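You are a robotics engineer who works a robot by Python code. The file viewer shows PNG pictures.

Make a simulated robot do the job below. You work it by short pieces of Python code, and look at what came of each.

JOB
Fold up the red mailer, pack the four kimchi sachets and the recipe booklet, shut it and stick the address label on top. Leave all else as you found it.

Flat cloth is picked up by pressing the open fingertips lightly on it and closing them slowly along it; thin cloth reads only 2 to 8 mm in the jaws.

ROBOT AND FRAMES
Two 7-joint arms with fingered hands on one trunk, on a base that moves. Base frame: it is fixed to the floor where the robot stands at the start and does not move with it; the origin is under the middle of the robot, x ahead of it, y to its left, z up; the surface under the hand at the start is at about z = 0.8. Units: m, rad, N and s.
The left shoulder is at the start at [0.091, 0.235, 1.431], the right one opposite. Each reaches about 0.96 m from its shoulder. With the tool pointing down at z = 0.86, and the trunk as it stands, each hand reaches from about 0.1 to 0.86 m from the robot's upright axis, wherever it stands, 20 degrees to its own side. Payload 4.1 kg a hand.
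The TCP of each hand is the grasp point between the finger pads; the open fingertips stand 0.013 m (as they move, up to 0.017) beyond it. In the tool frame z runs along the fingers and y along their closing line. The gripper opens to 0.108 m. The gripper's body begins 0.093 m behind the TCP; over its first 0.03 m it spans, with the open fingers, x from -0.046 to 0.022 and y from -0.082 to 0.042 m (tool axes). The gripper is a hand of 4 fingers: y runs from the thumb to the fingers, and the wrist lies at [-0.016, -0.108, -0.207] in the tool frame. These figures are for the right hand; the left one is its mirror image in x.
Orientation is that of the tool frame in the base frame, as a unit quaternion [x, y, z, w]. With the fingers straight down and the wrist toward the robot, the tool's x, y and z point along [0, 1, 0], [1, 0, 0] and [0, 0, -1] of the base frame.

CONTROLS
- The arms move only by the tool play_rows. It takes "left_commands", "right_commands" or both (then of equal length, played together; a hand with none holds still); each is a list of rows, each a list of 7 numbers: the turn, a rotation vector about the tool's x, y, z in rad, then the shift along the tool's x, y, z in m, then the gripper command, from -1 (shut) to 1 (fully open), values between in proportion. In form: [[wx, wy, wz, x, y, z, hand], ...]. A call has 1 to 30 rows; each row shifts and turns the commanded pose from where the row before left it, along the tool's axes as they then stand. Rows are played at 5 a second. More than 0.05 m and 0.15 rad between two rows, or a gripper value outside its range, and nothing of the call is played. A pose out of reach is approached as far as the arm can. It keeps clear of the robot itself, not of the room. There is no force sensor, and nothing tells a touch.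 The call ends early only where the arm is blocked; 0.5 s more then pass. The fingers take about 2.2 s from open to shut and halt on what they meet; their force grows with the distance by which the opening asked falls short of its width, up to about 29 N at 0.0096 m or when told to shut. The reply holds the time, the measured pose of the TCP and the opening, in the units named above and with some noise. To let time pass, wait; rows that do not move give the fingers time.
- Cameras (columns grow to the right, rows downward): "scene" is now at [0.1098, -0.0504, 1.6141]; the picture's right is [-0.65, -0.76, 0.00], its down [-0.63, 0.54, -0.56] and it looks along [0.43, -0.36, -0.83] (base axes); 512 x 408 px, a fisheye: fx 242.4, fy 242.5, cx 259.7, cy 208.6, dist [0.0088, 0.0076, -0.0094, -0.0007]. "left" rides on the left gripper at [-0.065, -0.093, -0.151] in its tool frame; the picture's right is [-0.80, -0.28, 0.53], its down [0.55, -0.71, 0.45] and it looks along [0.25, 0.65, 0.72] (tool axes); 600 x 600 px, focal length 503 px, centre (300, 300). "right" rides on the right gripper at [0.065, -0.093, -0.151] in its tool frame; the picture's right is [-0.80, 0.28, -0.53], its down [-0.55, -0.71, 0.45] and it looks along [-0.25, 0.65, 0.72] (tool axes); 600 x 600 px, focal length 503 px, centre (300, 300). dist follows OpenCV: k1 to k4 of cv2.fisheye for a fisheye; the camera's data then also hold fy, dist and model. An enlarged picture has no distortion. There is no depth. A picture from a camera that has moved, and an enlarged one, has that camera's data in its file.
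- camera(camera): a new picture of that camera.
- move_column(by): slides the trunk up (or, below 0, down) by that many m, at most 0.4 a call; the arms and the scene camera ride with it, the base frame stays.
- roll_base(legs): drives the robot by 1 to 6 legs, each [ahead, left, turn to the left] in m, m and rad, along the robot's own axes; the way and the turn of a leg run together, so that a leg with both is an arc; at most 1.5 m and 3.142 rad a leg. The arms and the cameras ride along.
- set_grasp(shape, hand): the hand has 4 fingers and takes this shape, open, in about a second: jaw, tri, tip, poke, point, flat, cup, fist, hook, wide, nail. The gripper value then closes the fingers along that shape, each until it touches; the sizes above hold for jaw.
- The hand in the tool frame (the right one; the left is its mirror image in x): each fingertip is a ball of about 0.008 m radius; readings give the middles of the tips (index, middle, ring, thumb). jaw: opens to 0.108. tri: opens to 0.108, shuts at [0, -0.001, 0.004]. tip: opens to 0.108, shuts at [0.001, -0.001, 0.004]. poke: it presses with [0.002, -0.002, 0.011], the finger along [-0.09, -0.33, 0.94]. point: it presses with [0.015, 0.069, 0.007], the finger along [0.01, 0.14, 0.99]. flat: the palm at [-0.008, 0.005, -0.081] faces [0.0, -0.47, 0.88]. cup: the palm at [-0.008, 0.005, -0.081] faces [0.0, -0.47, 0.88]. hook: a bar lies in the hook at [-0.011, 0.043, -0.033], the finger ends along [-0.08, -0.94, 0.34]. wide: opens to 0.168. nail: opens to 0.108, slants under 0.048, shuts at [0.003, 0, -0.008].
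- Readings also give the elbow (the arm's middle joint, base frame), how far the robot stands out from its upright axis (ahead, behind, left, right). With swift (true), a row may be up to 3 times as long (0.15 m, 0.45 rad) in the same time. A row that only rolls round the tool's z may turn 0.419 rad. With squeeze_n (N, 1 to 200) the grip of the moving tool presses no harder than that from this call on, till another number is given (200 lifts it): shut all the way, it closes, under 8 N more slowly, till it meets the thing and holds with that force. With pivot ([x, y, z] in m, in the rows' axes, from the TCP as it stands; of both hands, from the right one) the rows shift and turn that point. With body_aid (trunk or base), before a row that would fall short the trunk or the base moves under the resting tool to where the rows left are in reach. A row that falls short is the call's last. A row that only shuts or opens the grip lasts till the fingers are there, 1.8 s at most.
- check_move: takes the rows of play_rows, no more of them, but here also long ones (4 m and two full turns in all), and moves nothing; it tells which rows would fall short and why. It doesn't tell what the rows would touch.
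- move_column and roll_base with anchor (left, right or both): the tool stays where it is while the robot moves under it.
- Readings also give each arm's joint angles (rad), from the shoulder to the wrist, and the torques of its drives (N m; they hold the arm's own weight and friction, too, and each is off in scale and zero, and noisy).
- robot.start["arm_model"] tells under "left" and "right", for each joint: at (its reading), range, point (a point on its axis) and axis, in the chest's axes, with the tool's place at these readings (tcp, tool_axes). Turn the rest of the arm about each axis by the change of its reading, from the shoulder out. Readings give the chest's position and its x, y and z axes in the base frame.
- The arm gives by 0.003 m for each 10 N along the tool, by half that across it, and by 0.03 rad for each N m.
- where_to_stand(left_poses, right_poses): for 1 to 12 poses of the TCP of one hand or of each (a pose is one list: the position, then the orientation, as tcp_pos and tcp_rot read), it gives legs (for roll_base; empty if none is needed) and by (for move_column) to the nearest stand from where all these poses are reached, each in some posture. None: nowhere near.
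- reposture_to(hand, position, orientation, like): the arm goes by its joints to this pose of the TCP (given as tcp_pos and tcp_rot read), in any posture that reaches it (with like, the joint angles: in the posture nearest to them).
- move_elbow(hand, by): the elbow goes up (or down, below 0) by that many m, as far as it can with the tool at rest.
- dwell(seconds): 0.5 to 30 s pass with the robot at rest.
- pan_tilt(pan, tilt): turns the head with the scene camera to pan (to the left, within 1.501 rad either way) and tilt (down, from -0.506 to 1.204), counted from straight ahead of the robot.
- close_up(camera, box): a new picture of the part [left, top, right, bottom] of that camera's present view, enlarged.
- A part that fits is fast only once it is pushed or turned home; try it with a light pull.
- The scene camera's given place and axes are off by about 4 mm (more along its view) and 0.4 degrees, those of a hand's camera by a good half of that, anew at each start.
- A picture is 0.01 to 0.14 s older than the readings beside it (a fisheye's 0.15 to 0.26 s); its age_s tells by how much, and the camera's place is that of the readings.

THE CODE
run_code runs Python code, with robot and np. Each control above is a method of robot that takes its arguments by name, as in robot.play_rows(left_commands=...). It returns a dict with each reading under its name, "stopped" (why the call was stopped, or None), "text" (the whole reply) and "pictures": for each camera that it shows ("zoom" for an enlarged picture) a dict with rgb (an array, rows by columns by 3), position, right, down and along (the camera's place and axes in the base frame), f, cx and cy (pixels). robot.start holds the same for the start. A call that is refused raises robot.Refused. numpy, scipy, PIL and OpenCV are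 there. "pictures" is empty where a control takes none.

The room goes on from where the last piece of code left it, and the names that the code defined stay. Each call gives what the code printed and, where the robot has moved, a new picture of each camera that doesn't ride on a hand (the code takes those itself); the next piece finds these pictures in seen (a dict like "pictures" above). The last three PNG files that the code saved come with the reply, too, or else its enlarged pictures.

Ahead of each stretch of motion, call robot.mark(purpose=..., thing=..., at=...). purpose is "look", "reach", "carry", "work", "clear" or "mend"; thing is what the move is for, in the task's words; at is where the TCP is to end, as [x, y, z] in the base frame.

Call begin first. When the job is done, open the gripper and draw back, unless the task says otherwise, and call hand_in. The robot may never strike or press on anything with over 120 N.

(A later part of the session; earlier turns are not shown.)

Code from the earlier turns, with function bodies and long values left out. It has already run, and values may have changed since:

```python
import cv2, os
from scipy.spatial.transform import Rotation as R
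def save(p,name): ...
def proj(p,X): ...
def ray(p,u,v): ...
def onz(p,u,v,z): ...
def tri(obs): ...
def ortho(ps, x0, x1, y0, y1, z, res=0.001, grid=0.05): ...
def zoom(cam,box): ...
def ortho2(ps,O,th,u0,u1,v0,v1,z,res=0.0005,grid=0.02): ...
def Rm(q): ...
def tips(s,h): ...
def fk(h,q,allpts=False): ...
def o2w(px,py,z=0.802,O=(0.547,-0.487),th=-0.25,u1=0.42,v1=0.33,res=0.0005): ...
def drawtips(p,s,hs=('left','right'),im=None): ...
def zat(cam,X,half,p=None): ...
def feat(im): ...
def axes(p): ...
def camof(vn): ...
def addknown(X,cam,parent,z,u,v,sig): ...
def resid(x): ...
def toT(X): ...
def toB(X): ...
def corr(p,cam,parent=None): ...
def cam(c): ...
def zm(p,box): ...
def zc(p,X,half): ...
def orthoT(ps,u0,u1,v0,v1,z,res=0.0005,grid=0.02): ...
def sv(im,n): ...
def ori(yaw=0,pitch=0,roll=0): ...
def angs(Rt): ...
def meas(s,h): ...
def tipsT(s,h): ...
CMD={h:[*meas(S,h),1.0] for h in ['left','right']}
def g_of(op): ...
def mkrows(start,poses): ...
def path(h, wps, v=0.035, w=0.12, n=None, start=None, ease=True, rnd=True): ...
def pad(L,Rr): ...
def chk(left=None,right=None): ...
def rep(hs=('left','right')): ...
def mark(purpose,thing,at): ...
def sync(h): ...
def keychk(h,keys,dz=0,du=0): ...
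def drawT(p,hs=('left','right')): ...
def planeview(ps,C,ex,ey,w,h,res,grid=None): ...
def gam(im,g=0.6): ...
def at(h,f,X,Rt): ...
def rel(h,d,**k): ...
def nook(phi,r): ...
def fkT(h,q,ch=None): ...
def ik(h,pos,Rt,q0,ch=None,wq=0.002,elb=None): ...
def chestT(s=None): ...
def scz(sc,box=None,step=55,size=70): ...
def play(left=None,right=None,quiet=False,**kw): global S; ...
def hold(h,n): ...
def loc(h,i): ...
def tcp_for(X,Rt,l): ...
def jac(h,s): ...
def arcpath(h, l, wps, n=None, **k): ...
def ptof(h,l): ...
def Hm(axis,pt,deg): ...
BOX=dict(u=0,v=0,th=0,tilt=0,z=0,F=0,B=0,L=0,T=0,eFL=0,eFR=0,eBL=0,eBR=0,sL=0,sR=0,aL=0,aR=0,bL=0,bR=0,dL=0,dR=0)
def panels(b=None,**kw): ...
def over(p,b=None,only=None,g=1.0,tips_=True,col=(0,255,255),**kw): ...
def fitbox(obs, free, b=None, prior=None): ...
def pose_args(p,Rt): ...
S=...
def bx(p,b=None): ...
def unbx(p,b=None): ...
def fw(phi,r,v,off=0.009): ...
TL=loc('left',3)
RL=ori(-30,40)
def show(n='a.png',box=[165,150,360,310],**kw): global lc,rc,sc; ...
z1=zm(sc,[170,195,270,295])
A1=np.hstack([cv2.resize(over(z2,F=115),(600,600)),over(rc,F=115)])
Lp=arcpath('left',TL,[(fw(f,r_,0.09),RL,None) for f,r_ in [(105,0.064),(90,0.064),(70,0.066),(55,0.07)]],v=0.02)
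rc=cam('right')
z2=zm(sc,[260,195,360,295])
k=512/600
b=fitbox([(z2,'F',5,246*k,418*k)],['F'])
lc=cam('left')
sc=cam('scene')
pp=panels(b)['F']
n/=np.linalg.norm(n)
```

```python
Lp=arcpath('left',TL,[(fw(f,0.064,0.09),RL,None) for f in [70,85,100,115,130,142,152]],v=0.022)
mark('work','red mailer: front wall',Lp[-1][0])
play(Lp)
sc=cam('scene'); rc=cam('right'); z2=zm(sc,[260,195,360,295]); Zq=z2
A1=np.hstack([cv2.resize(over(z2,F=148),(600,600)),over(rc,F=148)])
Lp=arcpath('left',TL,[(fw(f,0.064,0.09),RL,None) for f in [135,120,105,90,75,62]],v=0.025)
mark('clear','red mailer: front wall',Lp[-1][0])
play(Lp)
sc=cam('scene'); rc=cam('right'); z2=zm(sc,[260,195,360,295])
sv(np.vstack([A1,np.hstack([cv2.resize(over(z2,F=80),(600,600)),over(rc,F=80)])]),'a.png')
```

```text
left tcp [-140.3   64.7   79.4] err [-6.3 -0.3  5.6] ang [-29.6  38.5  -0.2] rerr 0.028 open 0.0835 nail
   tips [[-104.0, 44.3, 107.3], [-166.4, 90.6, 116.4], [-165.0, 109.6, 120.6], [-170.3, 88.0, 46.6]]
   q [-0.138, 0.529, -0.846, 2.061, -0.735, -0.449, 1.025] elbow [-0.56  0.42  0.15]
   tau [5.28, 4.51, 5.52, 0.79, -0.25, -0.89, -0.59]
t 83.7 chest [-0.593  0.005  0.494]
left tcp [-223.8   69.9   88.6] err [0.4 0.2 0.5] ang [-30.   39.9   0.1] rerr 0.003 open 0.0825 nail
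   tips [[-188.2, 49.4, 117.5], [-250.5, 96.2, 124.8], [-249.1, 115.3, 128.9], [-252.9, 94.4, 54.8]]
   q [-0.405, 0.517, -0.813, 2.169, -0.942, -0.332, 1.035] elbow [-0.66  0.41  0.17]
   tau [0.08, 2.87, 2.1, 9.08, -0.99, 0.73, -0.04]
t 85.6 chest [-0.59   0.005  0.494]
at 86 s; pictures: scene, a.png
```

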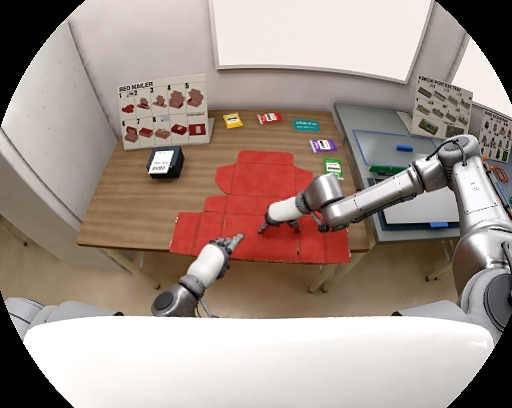

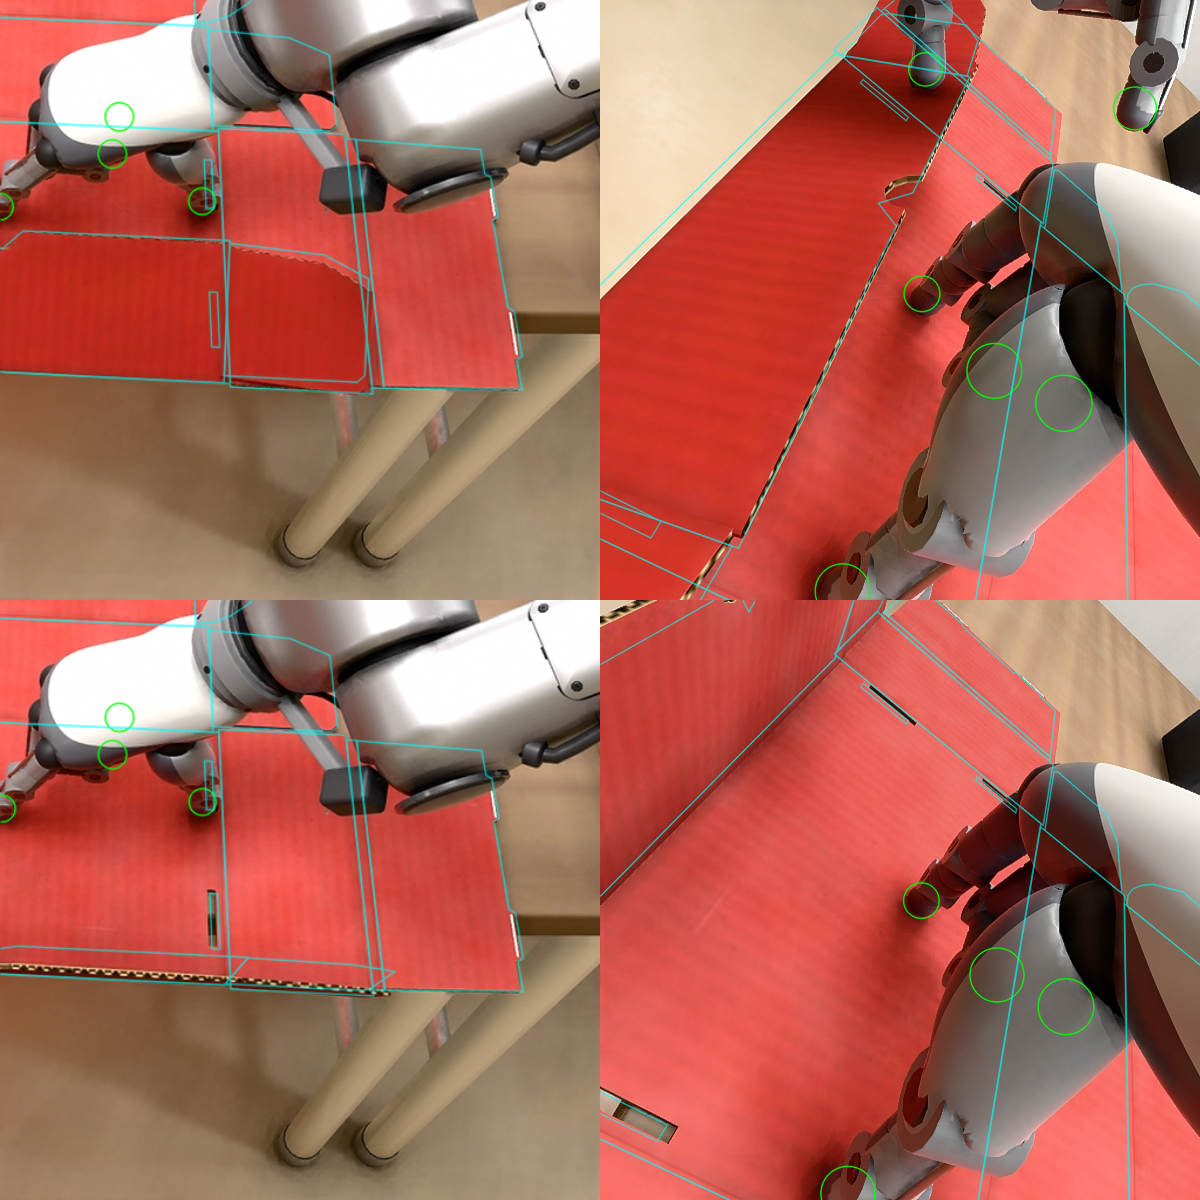

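```python
BOX=fitbox([(z2,'F',5,246*k,381*k)],['F'])
sc=cam('scene'); lc=cam('left')
pr,Rr_=meas(S,'right')
C=pr+Rr_@np.array([0.005,-0.04,-0.11])
zl=[lc,zc(lc,C,150)]; zs=[zc(sc,C,60)]
a=planeview(zl,C,-Rr_[:,1],Rr_[:,2],0.3,0.3,0.0004,0.02)
b=planeview(zs,C,-Rr_[:,1],Rr_[:,2],0.3,0.3,0.0004,0.02)
sv(gam(np.hstack([a,b]),0.8),'a.png')
print(Rr_.T@(C-lc['position']),Rr_.T@(C-sc['position']))
```

```text
{'F': 71.6} res mm [1.2]
[-0.28071938 -0.18586491  0.02444295] [-0.34580417 -0.09447245  0.57959544]
at 88 s; pictures: a.png
```

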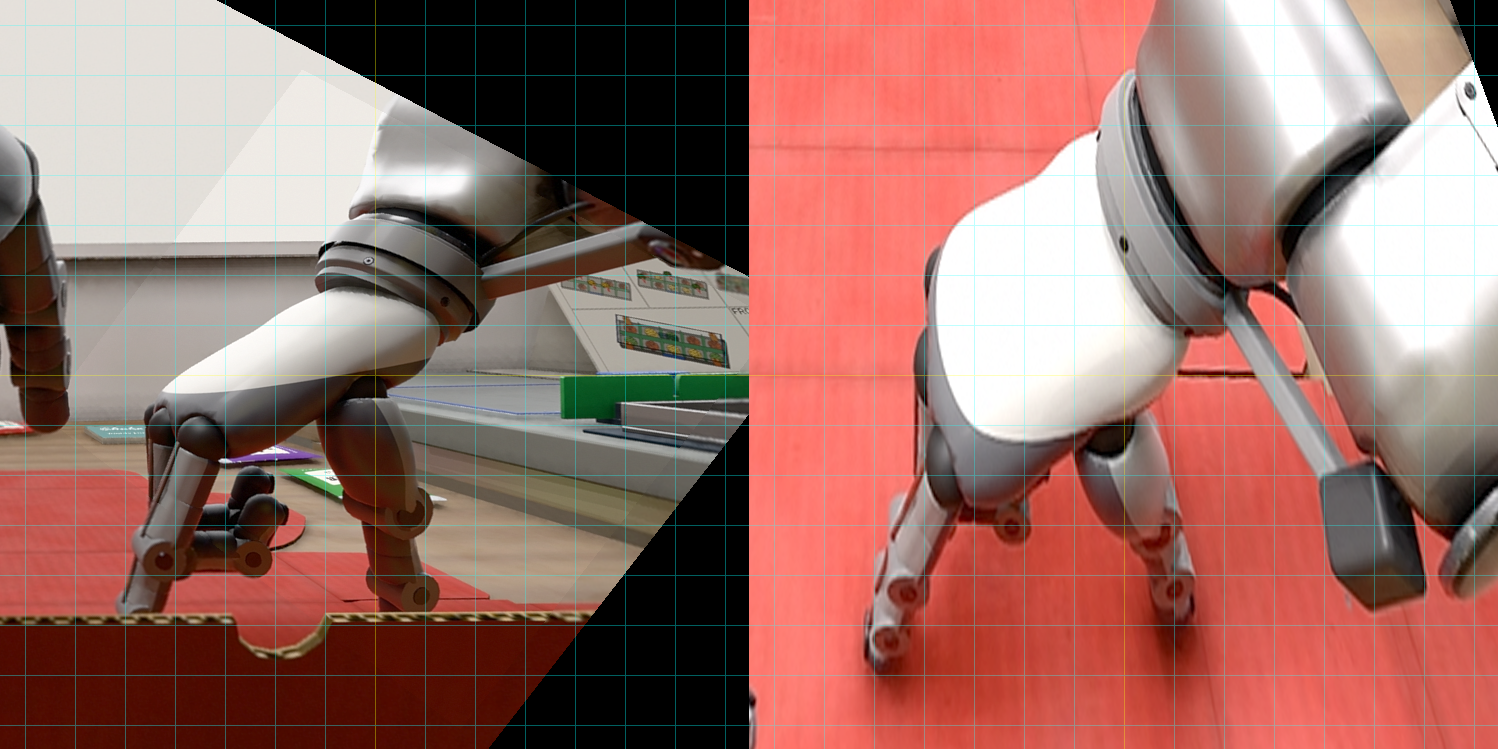

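```python
from matplotlib.path import Path as MPath
```

```text
Traceback (most recent call last):
  File "code54", line 2, in <module>
    from matplotlib.path import Path as MPath
ModuleNotFoundError: No module named 'matplotlib'
at 88 s; pictures: none, as the robot has not moved
```

```python
def chain(mcp,tip,dirn,L1=0.049,L2=0.023,L3=0.022,sgn=1):
    mcp,tip=np.array(mcp),np.array(tip); dirn=np.array(dirn,float); dirn/=np.linalg.norm(dirn)
    dip=tip-L3*dirn; d=dip-mcp; D=np.linalg.norm(d); e=d/D
    a=min((L1*L1-L2*L2+D*D)/(2*D),L1); hh=np.sqrt(max(L1*L1-a*a,0))
    n=np.cross(e,[1,0,0])*sgn; n/=np.linalg.norm(n)
    return [mcp,mcp+a*e+hh*n,dip,tip]
def handmodel(shape='jaw',op=0.108,h='right'):
    C=[] # name,a,b,r
    def seg(n,pts,rs):
        for i,(a,b) in enumerate(zip(pts,pts[1:])): C.append((n+str(i),np.array(a,float),np.array(b,float),rs[i]))
    y=op/2+0.0075; MC={'i':(0.013,0.036,-0.085),'m':(-0.012,0.041,-0.088),'r':(-0.037,0.036,-0.085)}
    sl=shape=='nail' and op<0.06
    curl={'m':[MC['m'],(-0.011,0.033,-0.040),(-0.01,0.008,-0.037),(-0.010,-0.004,-0.052)],'r':[MC['r'],(-0.031,0.028,-0.042),(-0.028,0.005,-0.043),(-0.027,-0.008,-0.06)]}
    fr=[0.0095,0.009,0.008]
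    if shape in('jaw',):
        for n,x,z in (('i',0.009,0.004),('m',-0.01,0.004),('r',-0.028,0.0)): seg(n,chain(MC[n],(x,y,z),(0,-0.1,1)),fr)
    elif shape=='point':
        seg('i',chain(MC['i'],(0.015,0.068,-0.001),(0,0.14,1)),fr); seg('m',curl['m'],fr); seg('r',curl['r'],fr)
    else:
        seg('i',chain(MC['i'],(0.001,y,-0.008 if sl else 0.004),(0,-0.86,0.51) if sl else (0,0,1)),fr); seg('m',curl['m'],fr); seg('r',curl['r'],fr)
    tt=(0.0,-y,-0.009) if sl else (-0.006*y/0.061,-y,0.002)
    if shape=='point': tt=(0.005,0.0,-0.022)
    tp=chain((0.002,-0.032,-0.104),tt,(0,0.94,0.34) if (sl or shape=='point') else (0,0,1),0.053,0.033,0.024,-1)
    seg('t',tp,[0.015,0.0105,0.0085])
    for n,x in (('i',0.008),('m',-0.012),('r',-0.034)):
        C.append(('palm',np.array([x,0.024,-0.094]),np.array([-0.016+(x+0.013)*0.6,-0.035,-0.122]),0.017))
    C.append(('heel',np.array([-0.016,-0.04,-0.13]),np.array([-0.016,-0.055,-0.15]),0.03))
    C.append(('wrist',np.array([-0.016,-0.082,-0.176]),np.array([-0.016,-0.125,-0.23]),0.05))
    C.append(('cam',np.array([0.068,-0.1,-0.16]),np.array([0.066,-0.096,-0.155]),0.02))
    C.append(('cam',np.array([0.015,-0.075,-0.155]),np.array([0.06,-0.1,-0.16]),0.008))
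    N=[];Pp=[];Rr=[]
    for n,a,b,r in C:
        m=max(2,int(np.linalg.norm(b-a)/(0.5*r))+1)
        for t in np.linspace(0,1,m): N.append(n); Pp.append(a+(b-a)*t); Rr.append(r)
    Pp=np.array(Pp)
    if h=='left': Pp[:,0]*=-1
    return np.array(N),Pp,np.array(Rr)
def polydist(X,poly):
    o=poly[0]; n=np.cross(poly[1]-o,poly[-1]-o); n/=np.linalg.norm(n); e1=poly[1]-o; e1=e1/np.linalg.norm(e1); e2=np.cross(n,e1)
    q=np.stack([(X-o)@e1,(X-o)@e2],1); hgt=(X-o)@n; A=np.stack([(poly-o)@e1,(poly-o)@e2],1); B=np.roll(A,-1,0)
    d=B-A; w=q[:,None]-A[None]; t=np.clip((w*d).sum(2)/(d*d).sum(1),0,1); de=np.linalg.norm(w-t[...,None]*d,axis=2).min(1)
    cond=((A[None,:,1]>q[:,None,1])!=(B[None,:,1]>q[:,None,1]))&(q[:,None,0]<d[None,:,0]*(q[:,None,1]-A[None,:,1])/np.where(d[:,1]==0,1e-12,d[:,1])[None]+A[None,:,0])
    ins=cond.sum(1)%2==1
    return np.where(ins,abs(hgt),np.hypot(de,hgt))
def boxdist(X,lo,hi):
    d=np.maximum(np.array(lo)-X,X-np.array(hi)); return np.linalg.norm(np.maximum(d,0),axis=1)+np.minimum(d.max(1),0)
OBST={'table':([-0.185,-0.368,-0.03],[0.57,0.7,0]),'disp':([0.105,0.31,0],[0.235,0.43,0.075]),'card':([0.305,0.22,0],[0.5,0.7,0.3]),'table2':([-0.17,-1.5,-0.03],[0.6,-0.385,0.03])}
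def clear(hm,pos,Rt,pp,skip=(),top=3,skipP=()):
    N,Pp,Rr=hm; X=pos+Pp@Rt.T; out=[]
    keep=~np.isin(N,skip)
    for n,poly in pp.items():
        if n.startswith('slot') or n in skipP: continue
        d=(polydist(X,poly)-Rr-0.001)[keep]; i=d.argmin(); out.append((round(d[i]*1000,1),N[keep][i],n))
    for n,(lo,hi) in OBST.items():
        d=boxdist(X,lo,hi)-Rr; i=d.argmin(); out.append((round(d[i]*1000,1),N[i],n))
    return [(float(a),str(b),c) for a,b,c in sorted(out)[:top]]
def drawhm(im,p,hm,pos,Rt,col=(255,255,0)):
    N,Pp,Rr=hm; X=pos+Pp@Rt.T; m=np.zeros(im.shape[:2],np.uint8)
    for x,r in zip(X,Rr):
        z=(x-p['position'])@p['along']
        if z>0.03:
            uv=proj(p,x)
            if abs(uv).max()<5000: cv2.circle(m,(int(uv[0]),int(uv[1])),int(p['f']*r/z),255,-1)
    cs,_=cv2.findContours(m,cv2.RETR_LIST,cv2.CHAIN_APPROX_NONE); im=np.ascontiguousarray(im).copy(); cv2.drawContours(im,cs,-1,col,1); return im
z=zm(sc,[150,150,380,330]); z2=zc(sc,C,60)
a=drawhm(gam(lc['rgb'],0.8),lc,handmodel('nail',0.104),*meas(S,'right'))
b=drawhm(drawhm(z['rgb'],z,handmodel('nail',0.104),*meas(S,'right')),z,handmodel('nail',0.084,'left'),*meas(S,'left'))
sv(np.hstack([a,cv2.resize(b,(600,600)),cv2.resize(drawhm(z2['rgb'],z2,handmodel('nail',0.104),*meas(S,'right')),(600,600))]),'a.png')
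```

```text
at 90 s; pictures: a.png
```

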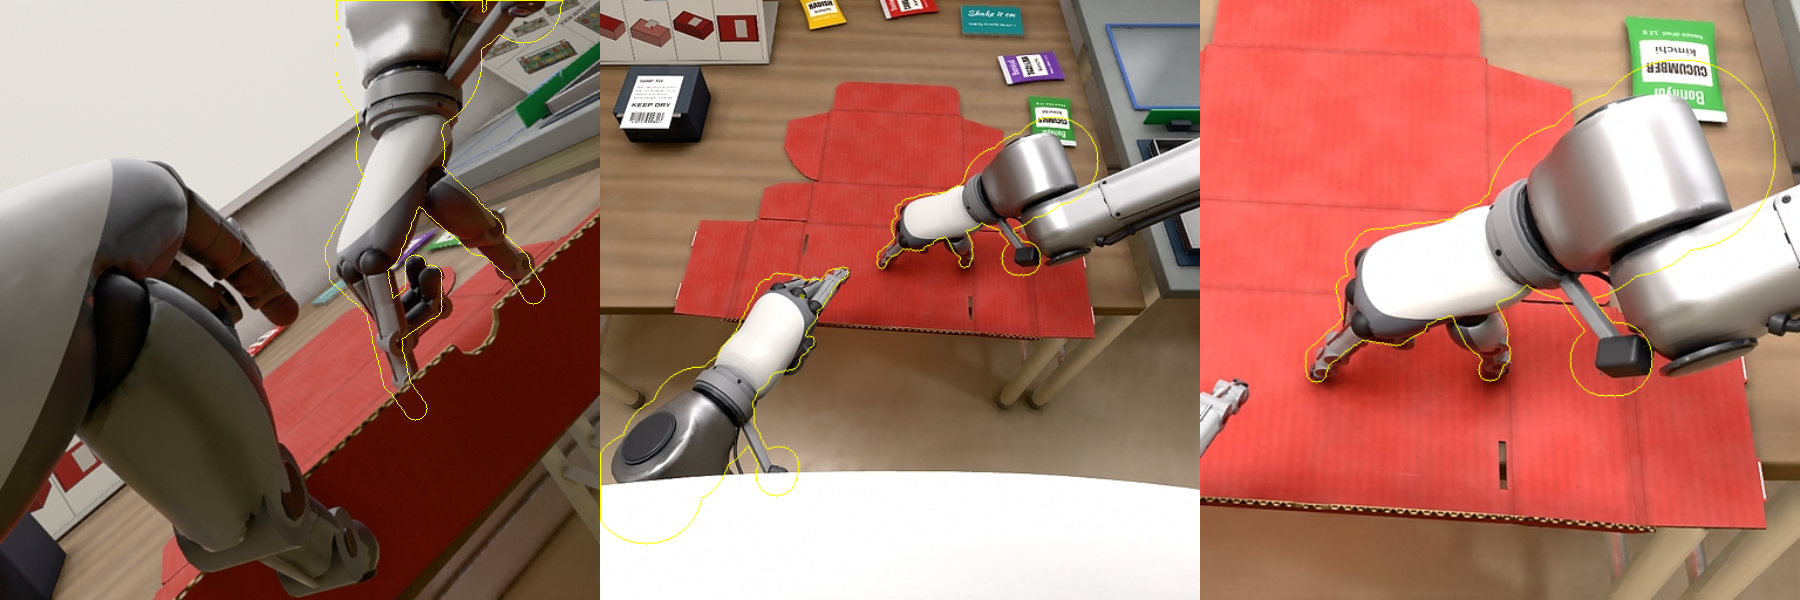

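```python
_hm=handmodel
def handmodel(shape='jaw',op=0.108,h='right'):
    N,Pp,Rr=_hm(shape,op,h); keep=~((N=='wrist')&(Pp[:,2]<-0.215)); Rr=np.where(N=='wrist',0.046,np.where(Rr==0.02,0.017,Rr))
    return N[keep],Pp[keep],Rr[keep]
def tilted(b,tau):
    # rotate the box about the table's front edge
    b=dict(b); Q=R.from_rotvec([0,-np.radians(tau),0]); E=np.array([-0.185,0,0.0])
    o=Q.apply(np.array([b['u'],b['v'],0])-E)+E; b.update(u=o[0],z=o[2],tilt=tau); return b
def backpose(b,phi,psi_h,s,o,r=0.068,v=0.118,l=np.array([-0.009,0.061,0.004]),off=0.009):
    a=np.radians(phi); X=bx([0.081+r*np.cos(a)+off*np.sin(a),v,0.001+r*np.sin(a)-off*np.cos(a)],b)
    p_,s,o=np.radians([psi_h,s,o]); er=np.array([np.cos(p_),0,np.sin(p_)]); n=np.array([np.sin(p_),0,-np.cos(p_)])
    z0=-np.cos(s)*np.array([0,1.,0])-np.sin(s)*er; z=z0*np.cos(o)-n*np.sin(o); y=n*np.cos(o)+z0*np.sin(o)
    Rt=R.from_euler('Z',b['th'],degrees=True).as_matrix()@np.stack([np.cross(y,z),y,z],1)
    return X-Rt@l,Rt
HL=handmodel('jaw',0.108,'left')
for tau,phi in [(20,0),(10,25),(0,50),(0,70),(0,90),(0,115),(0,136)]:
    b=tilted(BOX,tau); pp=panels(b,B=phi); res=[]
    for ph in range(10,121,10):
        for s_ in (0,10,20,30,40):
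            for o_ in (0,8,16,25,35):
                p_,Rt=backpose(b,phi,ph,s_,o_); c_=clear(HL,p_,Rt,pp,skip=('i2',),top=2); res.append((c_[0][0],ph,s_,o_,c_))
    res.sort(key=lambda t:-t[0]); print('tau',tau,'phi',phi,'n ok',sum(r_[0]>0 for r_ in res))
    for r_ in res[:4]: print('   ',r_[1:])
```

```text
tau 20 phi 0 n ok 54
    (50, 20, 35, [(9.3, 'm2', 'B'), (9.4, 'i1', 'eBL')])
    (40, 0, 25, [(6.9, 'm2', 'B'), (7.0, 'r0', 'table')])
    (50, 10, 25, [(6.9, 'i0', 'eBL'), (9.8, 'm2', 'B')])
    (60, 10, 35, [(6.9, 'r0', 'table'), (8.8, 'i1', 'eBL')])
tau 10 phi 25 n ok 49
    (60, 20, 35, [(8.0, 'm2', 'B'), (8.0, 'm2', 'eBL')])
    (70, 20, 35, [(7.9, 'i0', 'dL'), (8.5, 'i1', 'eBL')])
    (80, 10, 35, [(7.9, 'i1', 'eBL'), (8.1, 'i1', 'dL')])
    (60, 30, 35, [(7.4, 'm2', 'eBL'), (7.5, 'm2', 'B')])
tau 0 phi 50 n ok 42
    (70, 20, 25, [(6.6, 'm2', 'B'), (6.6, 'm2', 'eBL')])
    (70, 30, 35, [(6.1, 'm2', 'eBL'), (6.2, 'm2', 'B')])
    (80, 20, 25, [(5.8, 'r2', 'table'), (6.0, 'i1', 'eBL')])
    (80, 20, 35, [(5.6, 'r2', 'table'), (9.3, 'm2', 'B')])
tau 0 phi 70 n ok 47
    (100, 10, 35, [(9.7, 'm2', 'B'), (10.3, 'm2', 'eBL')])
    (100, 20, 35, [(9.3, 'm2', 'B'), (9.4, 'i1', 'eBL')])
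    (110, 10, 35, [(8.8, 'i1', 'eBL'), (9.3, 'i1', 'dL')])
    (100, 10, 25, [(6.9, 'i0', 'eBL'), (9.8, 'm2', 'B')])
tau 0 phi 90 n ok 36
    (120, 20, 35, [(9.3, 'm2', 'B'), (9.4, 'i1', 'eBL')])
    (120, 10, 35, [(6.9, 't2', 'sL'), (8.9, 't2', 'table')])
    (110, 10, 25, [(6.8, 'm2', 'B'), (7.4, 'm2', 'eBL')])
    (110, 10, 35, [(6.8, 'm2', 'B'), (7.4, 'm2', 'eBL')])
tau 0 phi 115 n ok 8
    (120, 10, 35, [(2.0, 'm2', 'B'), (2.9, 'm2', 'eBL')])
    (120, 20, 25, [(2.0, 'm2', 'B'), (2.1, 'm2', 'eBL')])
    (120, 20, 35, [(2.0, 'm2', 'B'), (2.0, 'm2', 'eBL')])
    (120, 30, 25, [(1.9, 'm2', 'eBL'), (2.0, 'm2', 'B')])
tau 0 phi 136 n ok 0
    (50, 0, 16, [(-0.6, 'm1', 'eBL'), (0.7, 'm2', 'B')])
    (30, 0, 0, [(-1.7, 'i1', 'eBL'), (0.4, 'm2', 'B')])
    (60, 0, 0, [(-1.8, 'i0', 'eBL'), (0.2, 'm2', 'B')])
    (60, 0, 8, [(-1.9, 'm1', 'eBL'), (-0.1, 'm2', 'B')])
at 90 s; pictures: none, as the robot has not moved
```

```python
JT=np.array([[-0.009,0.061,0.004],[0.01,0.062,0.004],[0.028,0.062,0.0]])
def backpose2(b,phi,ph,s_,o_,r=0.068,v=0.116):
    p_,Rt=backpose(b,phi,ph,s_,o_,r,v); a=np.radians(phi); Rb=R.from_euler('ZY',[b['th'],-b['tilt']],degrees=True)
    n=Rb.apply([np.sin(a),0,-np.cos(a)]); H=bx([0.081,0,0.001],b); d=(p_+JT@Rt.T-H)@n; i=d.argmin()
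    p_=p_+n*(0.009-d[i]); c=unbx(p_+Rt@JT[i],b); rr=(c-[0.081,0,0.001])@np.array([np.cos(a),0,np.sin(a)])
    return p_,Rt,i,rr,c[1]
SH={'left':chestT()[0]+[0.087,0.238,0.015],'right':chestT()[0]+[0.087,-0.234,0.012]}
WL=np.array([0.016,-0.108,-0.207])
KN_=[(20,0),(10,25),(0,50),(0,70),(0,90),(0,105),(0,120),(0,136)]
CAND=[]
for tau,phi in KN_:
    b=tilted(BOX,tau); pp={k_:v_ for k_,v_ in panels(b,B=phi).items() if k_ in('B','L','eBL','dL','sL','bL','base','F','eFL')}; res=[]
    for ph in range(max(40,phi+tau-35),min(phi+tau+61,141),10):
        for s_ in (10,20,30,40,50):
            for o_ in (20,30,40,50):
                p_,Rt,i,rr,vv=backpose2(b,phi,ph,s_,o_)
                if vv>0.123 or rr<0.05: continue
                if np.linalg.norm(p_+Rt@WL-SH['left'])>0.70: continue
                c_=clear(HL,p_,Rt,pp,skip=('i2','m2','r2'),top=2)
                if c_[0][0]>2: res.append((c_[0][0],ph,s_,o_,i,c_,Rt))
    res.sort(key=lambda t:-t[0]); print('tau',tau,'phi',phi,'n ok',len(res),[r_[:5] for r_ in res[:7]]); CAND.append(res)
```

```text
tau 20 phi 0 n ok 16 [(9.5, 40, 20, 30, np.int64(0)), (9.2, 40, 10, 30, np.int64(0)), (8.4, 50, 10, 30, np.int64(0)), (7.6, 60, 20, 40, np.int64(0)), (7.4, 60, 10, 30, np.int64(0)), (7.3, 50, 20, 30, np.int64(0)), (6.6, 40, 30, 30, np.int64(0))]
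tau 10 phi 25 n ok 31 [(11.5, 40, 30, 30, np.int64(0)), (10.5, 60, 30, 40, np.int64(0)), (10.3, 50, 20, 30, np.int64(0)), (10.2, 40, 20, 30, np.int64(0)), (9.4, 70, 20, 40, np.int64(0)), (9.1, 50, 30, 30, np.int64(0)), (8.7, 60, 20, 30, np.int64(0))]
tau 0 phi 50 n ok 37 [(13.3, 60, 40, 40, np.int64(0)), (11.0, 50, 40, 30, np.int64(0)), (10.7, 60, 30, 30, np.int64(0)), (10.3, 50, 30, 30, np.int64(0)), (9.5, 70, 30, 40, np.int64(0)), (8.8, 50, 20, 20, np.int64(0)), (8.8, 50, 30, 20, np.int64(0))]
tau 0 phi 70 n ok 67 [(17.5, 70, 30, 50, np.int64(0)), (17.5, 70, 40, 50, np.int64(0)), (16.5, 80, 20, 50, np.int64(0)), (16.2, 80, 30, 50, np.int64(0)), (15.9, 80, 40, 50, np.int64(0)), (15.1, 70, 20, 40, np.int64(0)), (15.1, 70, 30, 40, np.int64(0))]
tau 0 phi 90 n ok 56 [(17.2, 95, 10, 50, np.int64(0)), (17.1, 95, 20, 50, np.int64(0)), (16.9, 95, 30, 50, np.int64(0)), (16.8, 95, 40, 50, np.int64(0)), (16.3, 105, 10, 50, np.int64(0)), (15.8, 105, 20, 50, np.int64(0)), (15.3, 105, 30, 50, np.int64(0))]
tau 0 phi 105 n ok 41 [(17.2, 110, 10, 50, np.int64(0)), (17.1, 110, 20, 50, np.int64(0)), (16.9, 110, 30, 50, np.int64(0)), (16.8, 110, 40, 50, np.int64(0)), (16.3, 120, 10, 50, np.int64(0)), (15.8, 120, 20, 50, np.int64(0)), (15.3, 120, 30, 50, np.int64(0))]
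tau 0 phi 120 n ok 18 [(17.1, 125, 20, 50, np.int64(0)), (16.9, 125, 30, 50, np.int64(0)), (16.8, 125, 40, 50, np.int64(0)), (15.3, 135, 30, 50, np.int64(0)), (14.9, 135, 40, 50, np.int64(0)), (14.4, 125, 30, 40, np.int64(0)), (14.3, 125, 40, 40, np.int64(0))]
tau 0 phi 136 n ok 0 []
at 90 s; pictures: none, as the robot has not moved
```

```python
for phi in (128,137):
    b=BOX; pp={k_:v_ for k_,v_ in panels(b,B=phi,L=-10).items() if k_ in('B','L','eBL','dL','sL','bL','base','F','eFL')}; res=[]
    for ph in range(105,151,10):
        for s_ in (30,45,60):
            for o_ in (40,50,60):
              for v_ in (0.10,0.112):
                p_,Rt,i,rr,vv=backpose2(b,phi,ph,s_,o_,v=v_)
                if vv>0.123 or rr<0.05: continue
                c_=clear(HL,p_,Rt,pp,skip=('i2','m2','r2'),top=2)
                res.append((c_[0][0],ph,s_,o_,v_,int(i),round(rr,3),c_,angs(Rt).round(0),round(np.linalg.norm(p_+Rt@WL-SH['left']),2)))
    res.sort(key=lambda t:-t[0]); print(phi)
    for r_ in res[:6]: print('  ',r_)
PLAN=[(20,0,52,18,32),(10,25,58,25,36),(0,50,65,32,40),(0,70,78,35,48),(0,90,95,38,50),(0,105,110,40,50),(0,120,122,42,50),(0,137,130,48,52)]
q=S['left_joint angles']
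for tau,phi,ph,s_,o_ in PLAN:
    b=tilted(BOX,tau); p_,Rt,i,rr,vv=backpose2(b,phi,ph,s_,o_)
    q,e,el=ik('left',p_,Rt,q if tau<20 else [1,0.8,-1.5,1.3,0.8,-0.8,1.5]); print(phi,angs(Rt).round(0),q.round(2),round(e,4),el.round(2),i,round(vv,3),clear(HL,p_,Rt,panels(b,B=phi),skip=('i2','m2','r2'),top=2))
```

```text
128
   (19.4, 115, 30, 60, 0.1, 1, np.float64(0.051), [(19.4, 'm1', 'B'), (19.5, 'r1', 'eBL')], array([-39., -17., -52.]), np.float64(0.57))
   (19.4, 115, 30, 60, 0.112, 1, np.float64(0.051), [(19.4, 'm1', 'eBL'), (19.6, 'm1', 'B')], array([-39., -17., -52.]), np.float64(0.58))
   (19.0, 125, 30, 60, 0.1, 1, np.float64(0.051), [(19.0, 'm1', 'B'), (20.3, 'm1', 'eBL')], array([-48.,  -6., -45.]), np.float64(0.55))
   (19.0, 125, 30, 60, 0.112, 1, np.float64(0.051), [(19.0, 'm1', 'eBL'), (19.2, 'm1', 'B')], array([-48.,  -6., -45.]), np.float64(0.55))
   (18.6, 135, 30, 60, 0.1, 0, np.float64(0.068), [(18.6, 'i1', 'B'), (19.0, 'i1', 'L')], array([-54.,   3., -38.]), np.float64(0.53))
   (18.6, 135, 30, 60, 0.112, 0, np.float64(0.068), [(18.6, 'i1', 'B'), (19.1, 'i1', 'L')], array([-54.,   3., -38.]), np.float64(0.53))
137
   (19.4, 125, 30, 60, 0.1, 1, np.float64(0.051), [(19.4, 'm1', 'B'), (19.7, 'r1', 'eBL')], array([-48.,  -6., -45.]), np.float64(0.55))
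   (19.4, 125, 30, 60, 0.112, 1, np.float64(0.051), [(19.4, 'm1', 'eBL'), (19.6, 'm1', 'B')], array([-48.,  -6., -45.]), np.float64(0.55))
   (19.0, 135, 30, 60, 0.1, 1, np.float64(0.051), [(19.0, 'm1', 'B'), (20.2, 'm1', 'eBL')], array([-54.,   3., -38.]), np.float64(0.53))
   (19.0, 135, 30, 60, 0.112, 1, np.float64(0.051), [(19.0, 'm1', 'eBL'), (19.2, 'm1', 'B')], array([-54.,   3., -38.]), np.float64(0.53))
   (18.0, 145, 30, 60, 0.112, 0, np.float64(0.068), [(18.0, 't2', 'bL'), (18.4, 't2', 'sL')], array([-58.,  11., -30.]), np.float64(0.51))
   (17.9, 145, 30, 60, 0.1, 0, np.float64(0.068), [(17.9, 't2', 'sL'), (18.5, 'i1', 'B')], array([-58.,  11., -30.]), np.float64(0.51))
0 [  59. -100.  -49.] [ 0.59  0.6  -0.54  1.13  2.09 -1.42  0.6 ] 0.0001 [-0.28  0.42  0.25] 0 0.116 [(8.3, 'i1', 'dL'), (8.3, 'i1', 'eBL')]
25 [ 46. -92. -50.] [ 0.67  0.57 -0.58  1.05  2.03 -1.5   0.5 ] 0.0 [-0.26  0.41  0.26] 0 0.116 [(10.5, 'i1', 'dL'), (10.5, 'i1', 'eBL')]
50 [ 31. -81. -50.] [ 0.7   0.58 -0.63  1.07  1.96 -1.53  0.43] 0.0 [-0.25  0.41  0.27] 0 0.116 [(10.6, 'r0', 'table'), (12.7, 'i1', 'eBL')]
70 [ 14. -68. -53.] [ 0.69  0.62 -0.64  1.22  1.92 -1.53  0.35] 0.0 [-0.26  0.42  0.27] 0 0.116 [(15.9, 'i1', 'B'), (15.9, 'i1', 'eBL')]
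90 [ -9. -42. -52.] [ 0.56  0.72 -0.61  1.57  1.77 -1.35  0.33] 0.0 [-0.3   0.47  0.26] 0 0.116 [(16.8, 'i1', 'B'), (16.8, 'i1', 'eBL')]
105 [-25. -20. -46.] [ 0.41  0.78 -0.58  1.83  1.57 -1.18  0.3 ] 0.0 [-0.35  0.49  0.25] 0 0.116 [(16.8, 'i1', 'B'), (16.8, 'i1', 'eBL')]
120 [-33.  -7. -39.] [ 0.28  0.81 -0.57  2.    1.36 -1.04  0.28] 0.0 [-0.4   0.51  0.24] 0 0.116 [(16.7, 't0', 'dL'), (17.2, 'i1', 'B')]
137 [-33.  -4. -31.] [ 0.18  0.79 -0.59  2.13  1.07 -1.02  0.37] 0.0 [-0.43  0.5   0.22] 1 0.13 [(5.4, 't0', 'dL'), (18.3, 'm1', 'eBL')]
at 90 s; pictures: none, as the robot has not moved
```

```python
for tau in (20,23):
  for ph,s_,o_ in [(52,18,32),(45,15,25),(40,15,22),(45,20,28)]:
    b=tilted(BOX,tau); pp=panels(b,B=0); p_,Rt,i,rr,vv=backpose2(b,0,ph,s_,o_)
    print(tau,(ph,s_,o_),[clear(HL,p_+[0,dv,-0.007],Rt,pp,top=2) for dv in (0,0.05,0.11)])
b=tilted(BOX,22); pI,RI,*_=backpose2(b,0,45,18,27)
pW=pI+[0,0.115,0.02]
Lp=path('left',[([-0.25,0.13,0.14],None,1.0),([-0.17,0.27,0.17],ori(-30,-20,-35),None),(pW+[-0.02,0.01,0.03],RI,None),(pW,RI,None)],v=0.04,w=0.12)
print(len(Lp),pW); chk(Lp)
HN=handmodel('nail',0.1,'left'); pp=panels(BOX)
print([clear(HN,p_,Rt,pp,top=1)[0] for p_,Rt,g in Lp])
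print(clear(HL,pW,RI,panels(b),top=3))
```

```text
20 (52, 18, 32) [[(5.8, 'r0', 'table'), (7.0, 'i2', 'B')], [(5.8, 'r0', 'table'), (6.1, 'i2', 'eBL')], [(5.8, 'r0', 'table'), (18.0, 'i2', 'eBL')]]
20 (45, 15, 25) [[(7.0, 'i2', 'B'), (7.6, 'r0', 'table')], [(6.1, 'i2', 'eBL'), (7.6, 'r0', 'table')], [(7.6, 'r0', 'table'), (18.1, 'i2', 'eBL')]]
20 (40, 15, 22) [[(7.0, 'i2', 'B'), (9.6, 'i2', 'eBL')], [(6.1, 'i2', 'eBL'), (10.0, 'r0', 'table')], [(10.0, 'r0', 'table'), (18.1, 'i2', 'eBL')]]
20 (45, 20, 28) [[(7.0, 'i2', 'B'), (9.0, 'r0', 'table')], [(6.1, 'i2', 'eBL'), (9.0, 'r0', 'table')], [(9.0, 'r0', 'table'), (18.1, 'i2', 'eBL')]]
23 (52, 18, 32) [[(6.9, 'i2', 'B'), (9.6, 'i2', 'eBL')], [(5.8, 'i2', 'eBL'), (15.5, 'r0', 'table')], [(15.5, 'r0', 'table'), (17.8, 'i2', 'eBL')]]
23 (45, 15, 25) [[(6.9, 'i2', 'B'), (9.6, 'i2', 'eBL')], [(5.9, 'i2', 'eBL'), (17.3, 'r0', 'table')], [(17.3, 'r0', 'table'), (17.9, 'i2', 'eBL')]]
23 (40, 15, 22) [[(6.9, 'i2', 'B'), (9.5, 'i2', 'eBL')], [(5.9, 'i2', 'eBL'), (19.7, 'r0', 'table')], [(17.9, 'i2', 'eBL'), (19.7, 'r0', 'table')]]
23 (45, 20, 28) [[(6.9, 'i2', 'B'), (9.6, 'i2', 'eBL')], [(5.9, 'i2', 'eBL'), (18.7, 'r0', 'table')], [(17.8, 'i2', 'eBL'), (18.7, 'r0', 'table')]]
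28 [-0.0294806   0.25482164  0.1237438 ]
every row is in reach
left fingertips at the last pose, as now bent (base frame): [[0.598, -0.267, 0.89], [0.613, -0.195, 0.916], [0.608, -0.179, 0.906], [0.558, -0.205, 0.958]]
[(17.3, 't2', 'F'), (18.9, 't2', 'F'), (22.2, 't2', 'F'), (35.5, 't2', 'eFL'), (48.3, 't2', 'eFL'), (50.8, 't2', 'eFL'), (54.7, 't2', 'eFL'), (62.6, 't2', 'eFL'), (73.6, 't2', 'eFL'), (85.6, 't2', 'eFL'), (98.4, 't2', 'eFL'), (112.6, 't2', 'eFL'), (120.3, 'i2', 'eFL'), (125.0, 'i2', 'eFL'), (130.4, 'i2', 'eFL'), (135.6, 'i2', 'bL'), (131.6, 'i2', 'bL'), (127.6, 'i2', 'bL'), (123.6, 'i2', 'bL'), (119.7, 'i2', 'bL'), (115.9, 'i2', 'bL'), (107.7, 'r0', 'table'), (97.6, 'r0', 'table'), (88.8, 'r0', 'table'), (82.5, 'r0', 'table'), (65.8, 'palm', 'disp'), (55.4, 'palm', 'disp'), (52.1, 'palm', 'disp')]
[(22.6, 'i2', 'eBL'), (33.4, 'r2', 'bL'), (41.8, 'r0', 'table')]
at 92 s; pictures: scene
```

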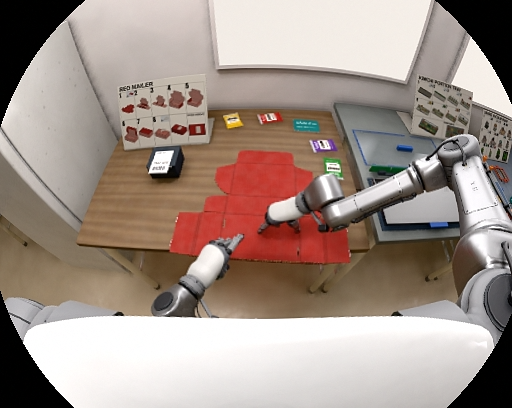

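```python
Rp=hold('right',8)+path('right',[(CMD['right'][0]+[0,0,0.022],None,None),([-0.2085,-0.052,0.022],ori(87,0.5),None)],n=10)
mark('reach','red mailer: back wall',pW)
play(Lp,Rp)
S=robot.set_grasp(shape='jaw',hand='left')
sync('right')
show()
```

```text
left tcp [-29.8 255.1 122.6] err [-0.3  0.2 -1.1] ang [  62.3 -100.1  -42.4] rerr 0.005 open 0.1079 nail
   tips [[-0.4, 224.0, 78.9], [-9.7, 302.2, 113.0], [-18.1, 316.8, 103.1], [-66.0, 283.7, 162.7]]
   q [0.717, 0.918, -0.904, 1.11, 2.503, -1.381, 0.511] elbow [-0.28  0.51  0.33]
   tau [21.55, 13.68, 9.18, 1.84, 0.71, -0.07, -0.25]
right tcp [-208.8  -51.7   21.6] err [-0.3  0.3 -0.4] ang [86.7  0.2  0. ] rerr 0.007 open 0.1038 nail
   tips [[-204.7, 8.2, 17.4], [-200.4, -57.0, 72.7], [-181.7, -61.3, 81.8], [-204.9, -112.2, 19.4]]
   q [0.998, 0.895, -1.866, 2.206, 0.421, -0.499, 0.497] elbow [-0.23 -0.47  0.38]
   tau [14.77, 6.79, 5.87, 6.26, -0.89, 0.81, 0.0]
t 98.8 chest [-0.587  0.007  0.493]
at 100 s; pictures: scene, a.png
```

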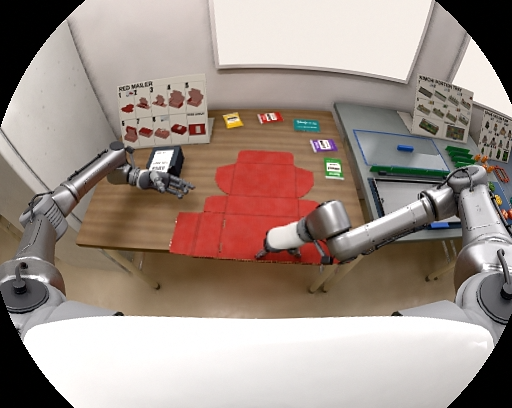

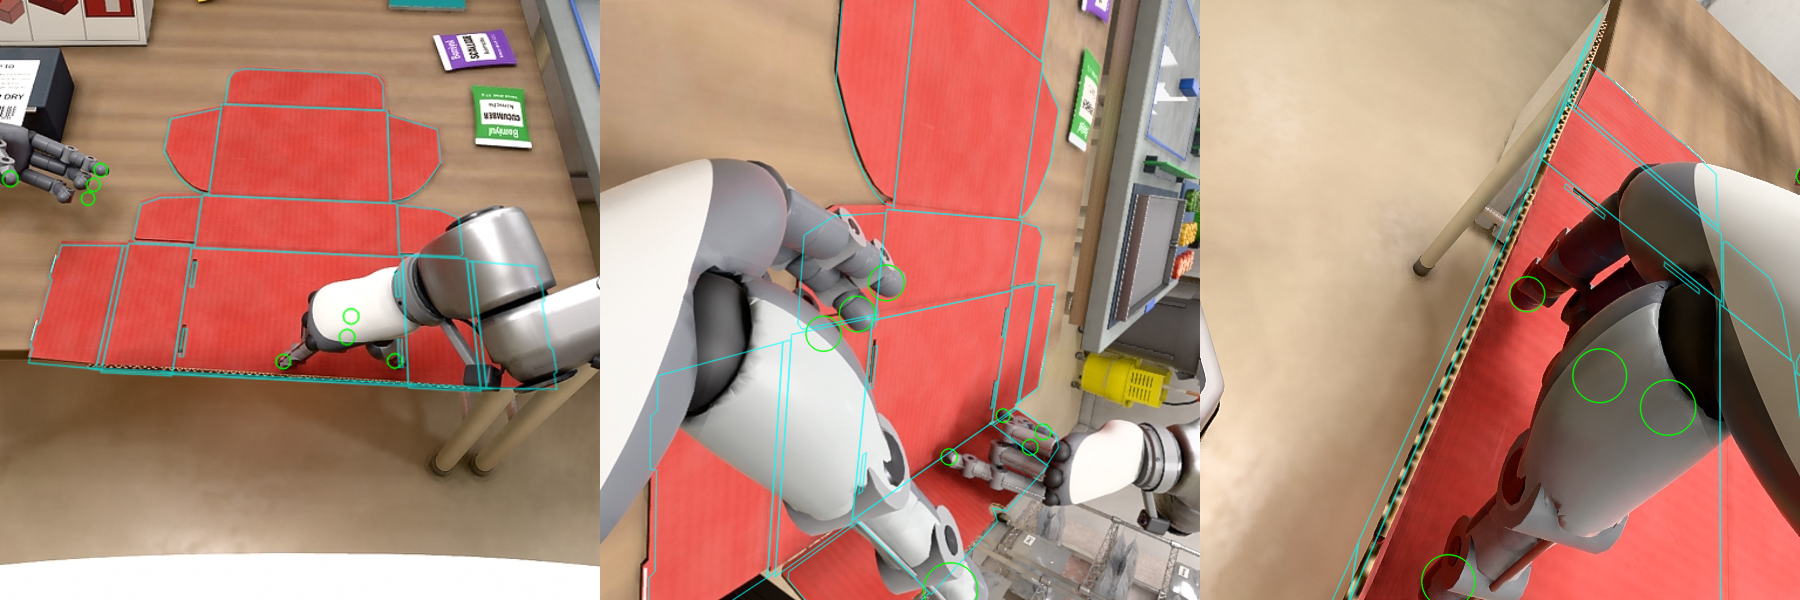

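```python
mark('work','red mailer: tip it over the table edge',[-0.212,-0.052,0.002])
Rp=path('right',[([-0.2115,-0.052,0.013],None,None)],n=2)
Rp+=path('right',[([-0.2125,-0.052,0.003],None,None)],n=6,start=Rp[-1])
play(None,Rp)
b=tilted(BOX,12); show(b=b)
```

```text
right tcp [-212.5  -51.5    6.7] err [0.  0.5 3.7] ang [86.7  0.2 -0.1] rerr 0.002 open 0.1038 nail
   tips [[-208.6, 10.5, 3.9], [-204.1, -56.8, 57.8], [-185.4, -61.1, 66.9], [-207.5, -114.3, 4.4]]
   q [0.963, 0.878, -1.862, 2.171, 0.4, -0.492, 0.487] elbow [-0.23 -0.47  0.37]
   tau [12.77, 5.91, 4.31, 4.6, -0.61, 0.21, 0.05]
t 101.8 chest [-0.587  0.007  0.493]
at 102 s; pictures: scene, a.png
```

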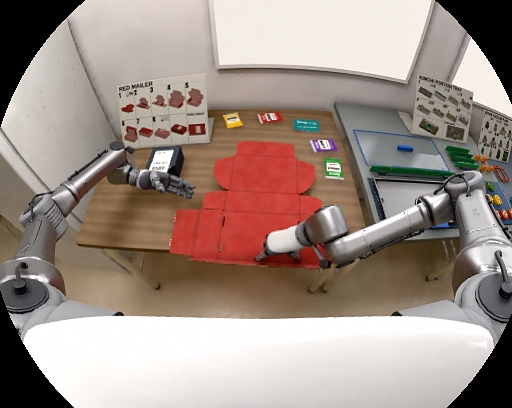

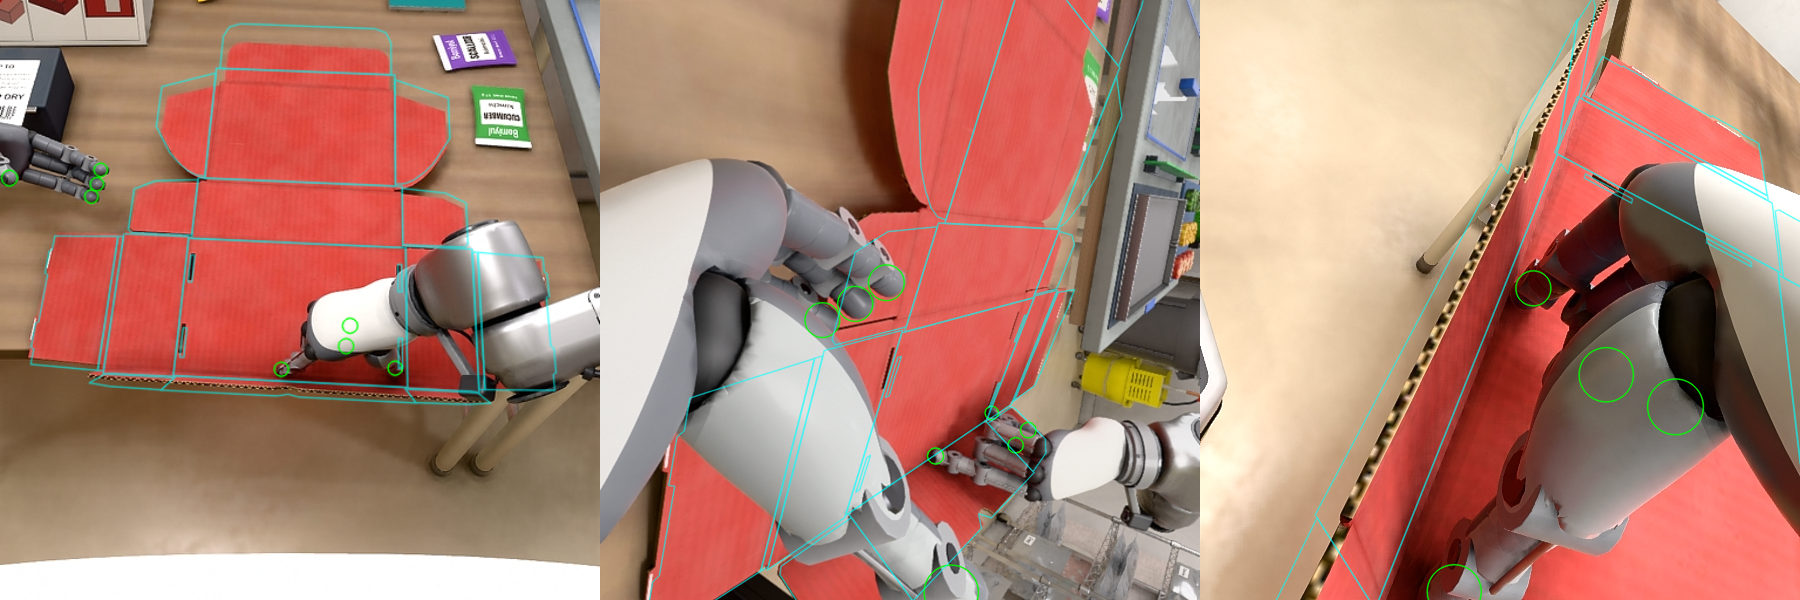

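```python
play(None,rel('right',[-0.0005,0,-0.005],n=5))
b=tilted(BOX,22); b.update(B=-2,L=-2); show(b=b)
zA=zc(lc,[-0.01,0.13,0.065],110); zB=zm(sc,[185,160,265,240])
sv(np.hstack([cv2.resize(over(zA,b),(800,800)),cv2.resize(over(zB,b),(800,800))]),'b.png')
```

```text
right tcp [-212.1  -52.5    2.6] err [ 0.9 -0.5  4.6] ang [86.7 -0.3 -0.2] rerr 0.010 open 0.102 nail
   tips [[-207.9, 10.1, 0.4], [-203.8, -57.3, 53.8], [-185.2, -61.5, 62.9], [-208.4, -112.2, 1.6]]
   q [0.956, 0.871, -1.864, 2.164, 0.396, -0.499, 0.487] elbow [-0.23 -0.46  0.36]
   tau [12.95, 5.3, 4.13, 5.43, -0.64, 0.66, 0.05]
t 105.4 chest [-0.587  0.007  0.493]
at 107 s; pictures: scene, a.png, b.png
```

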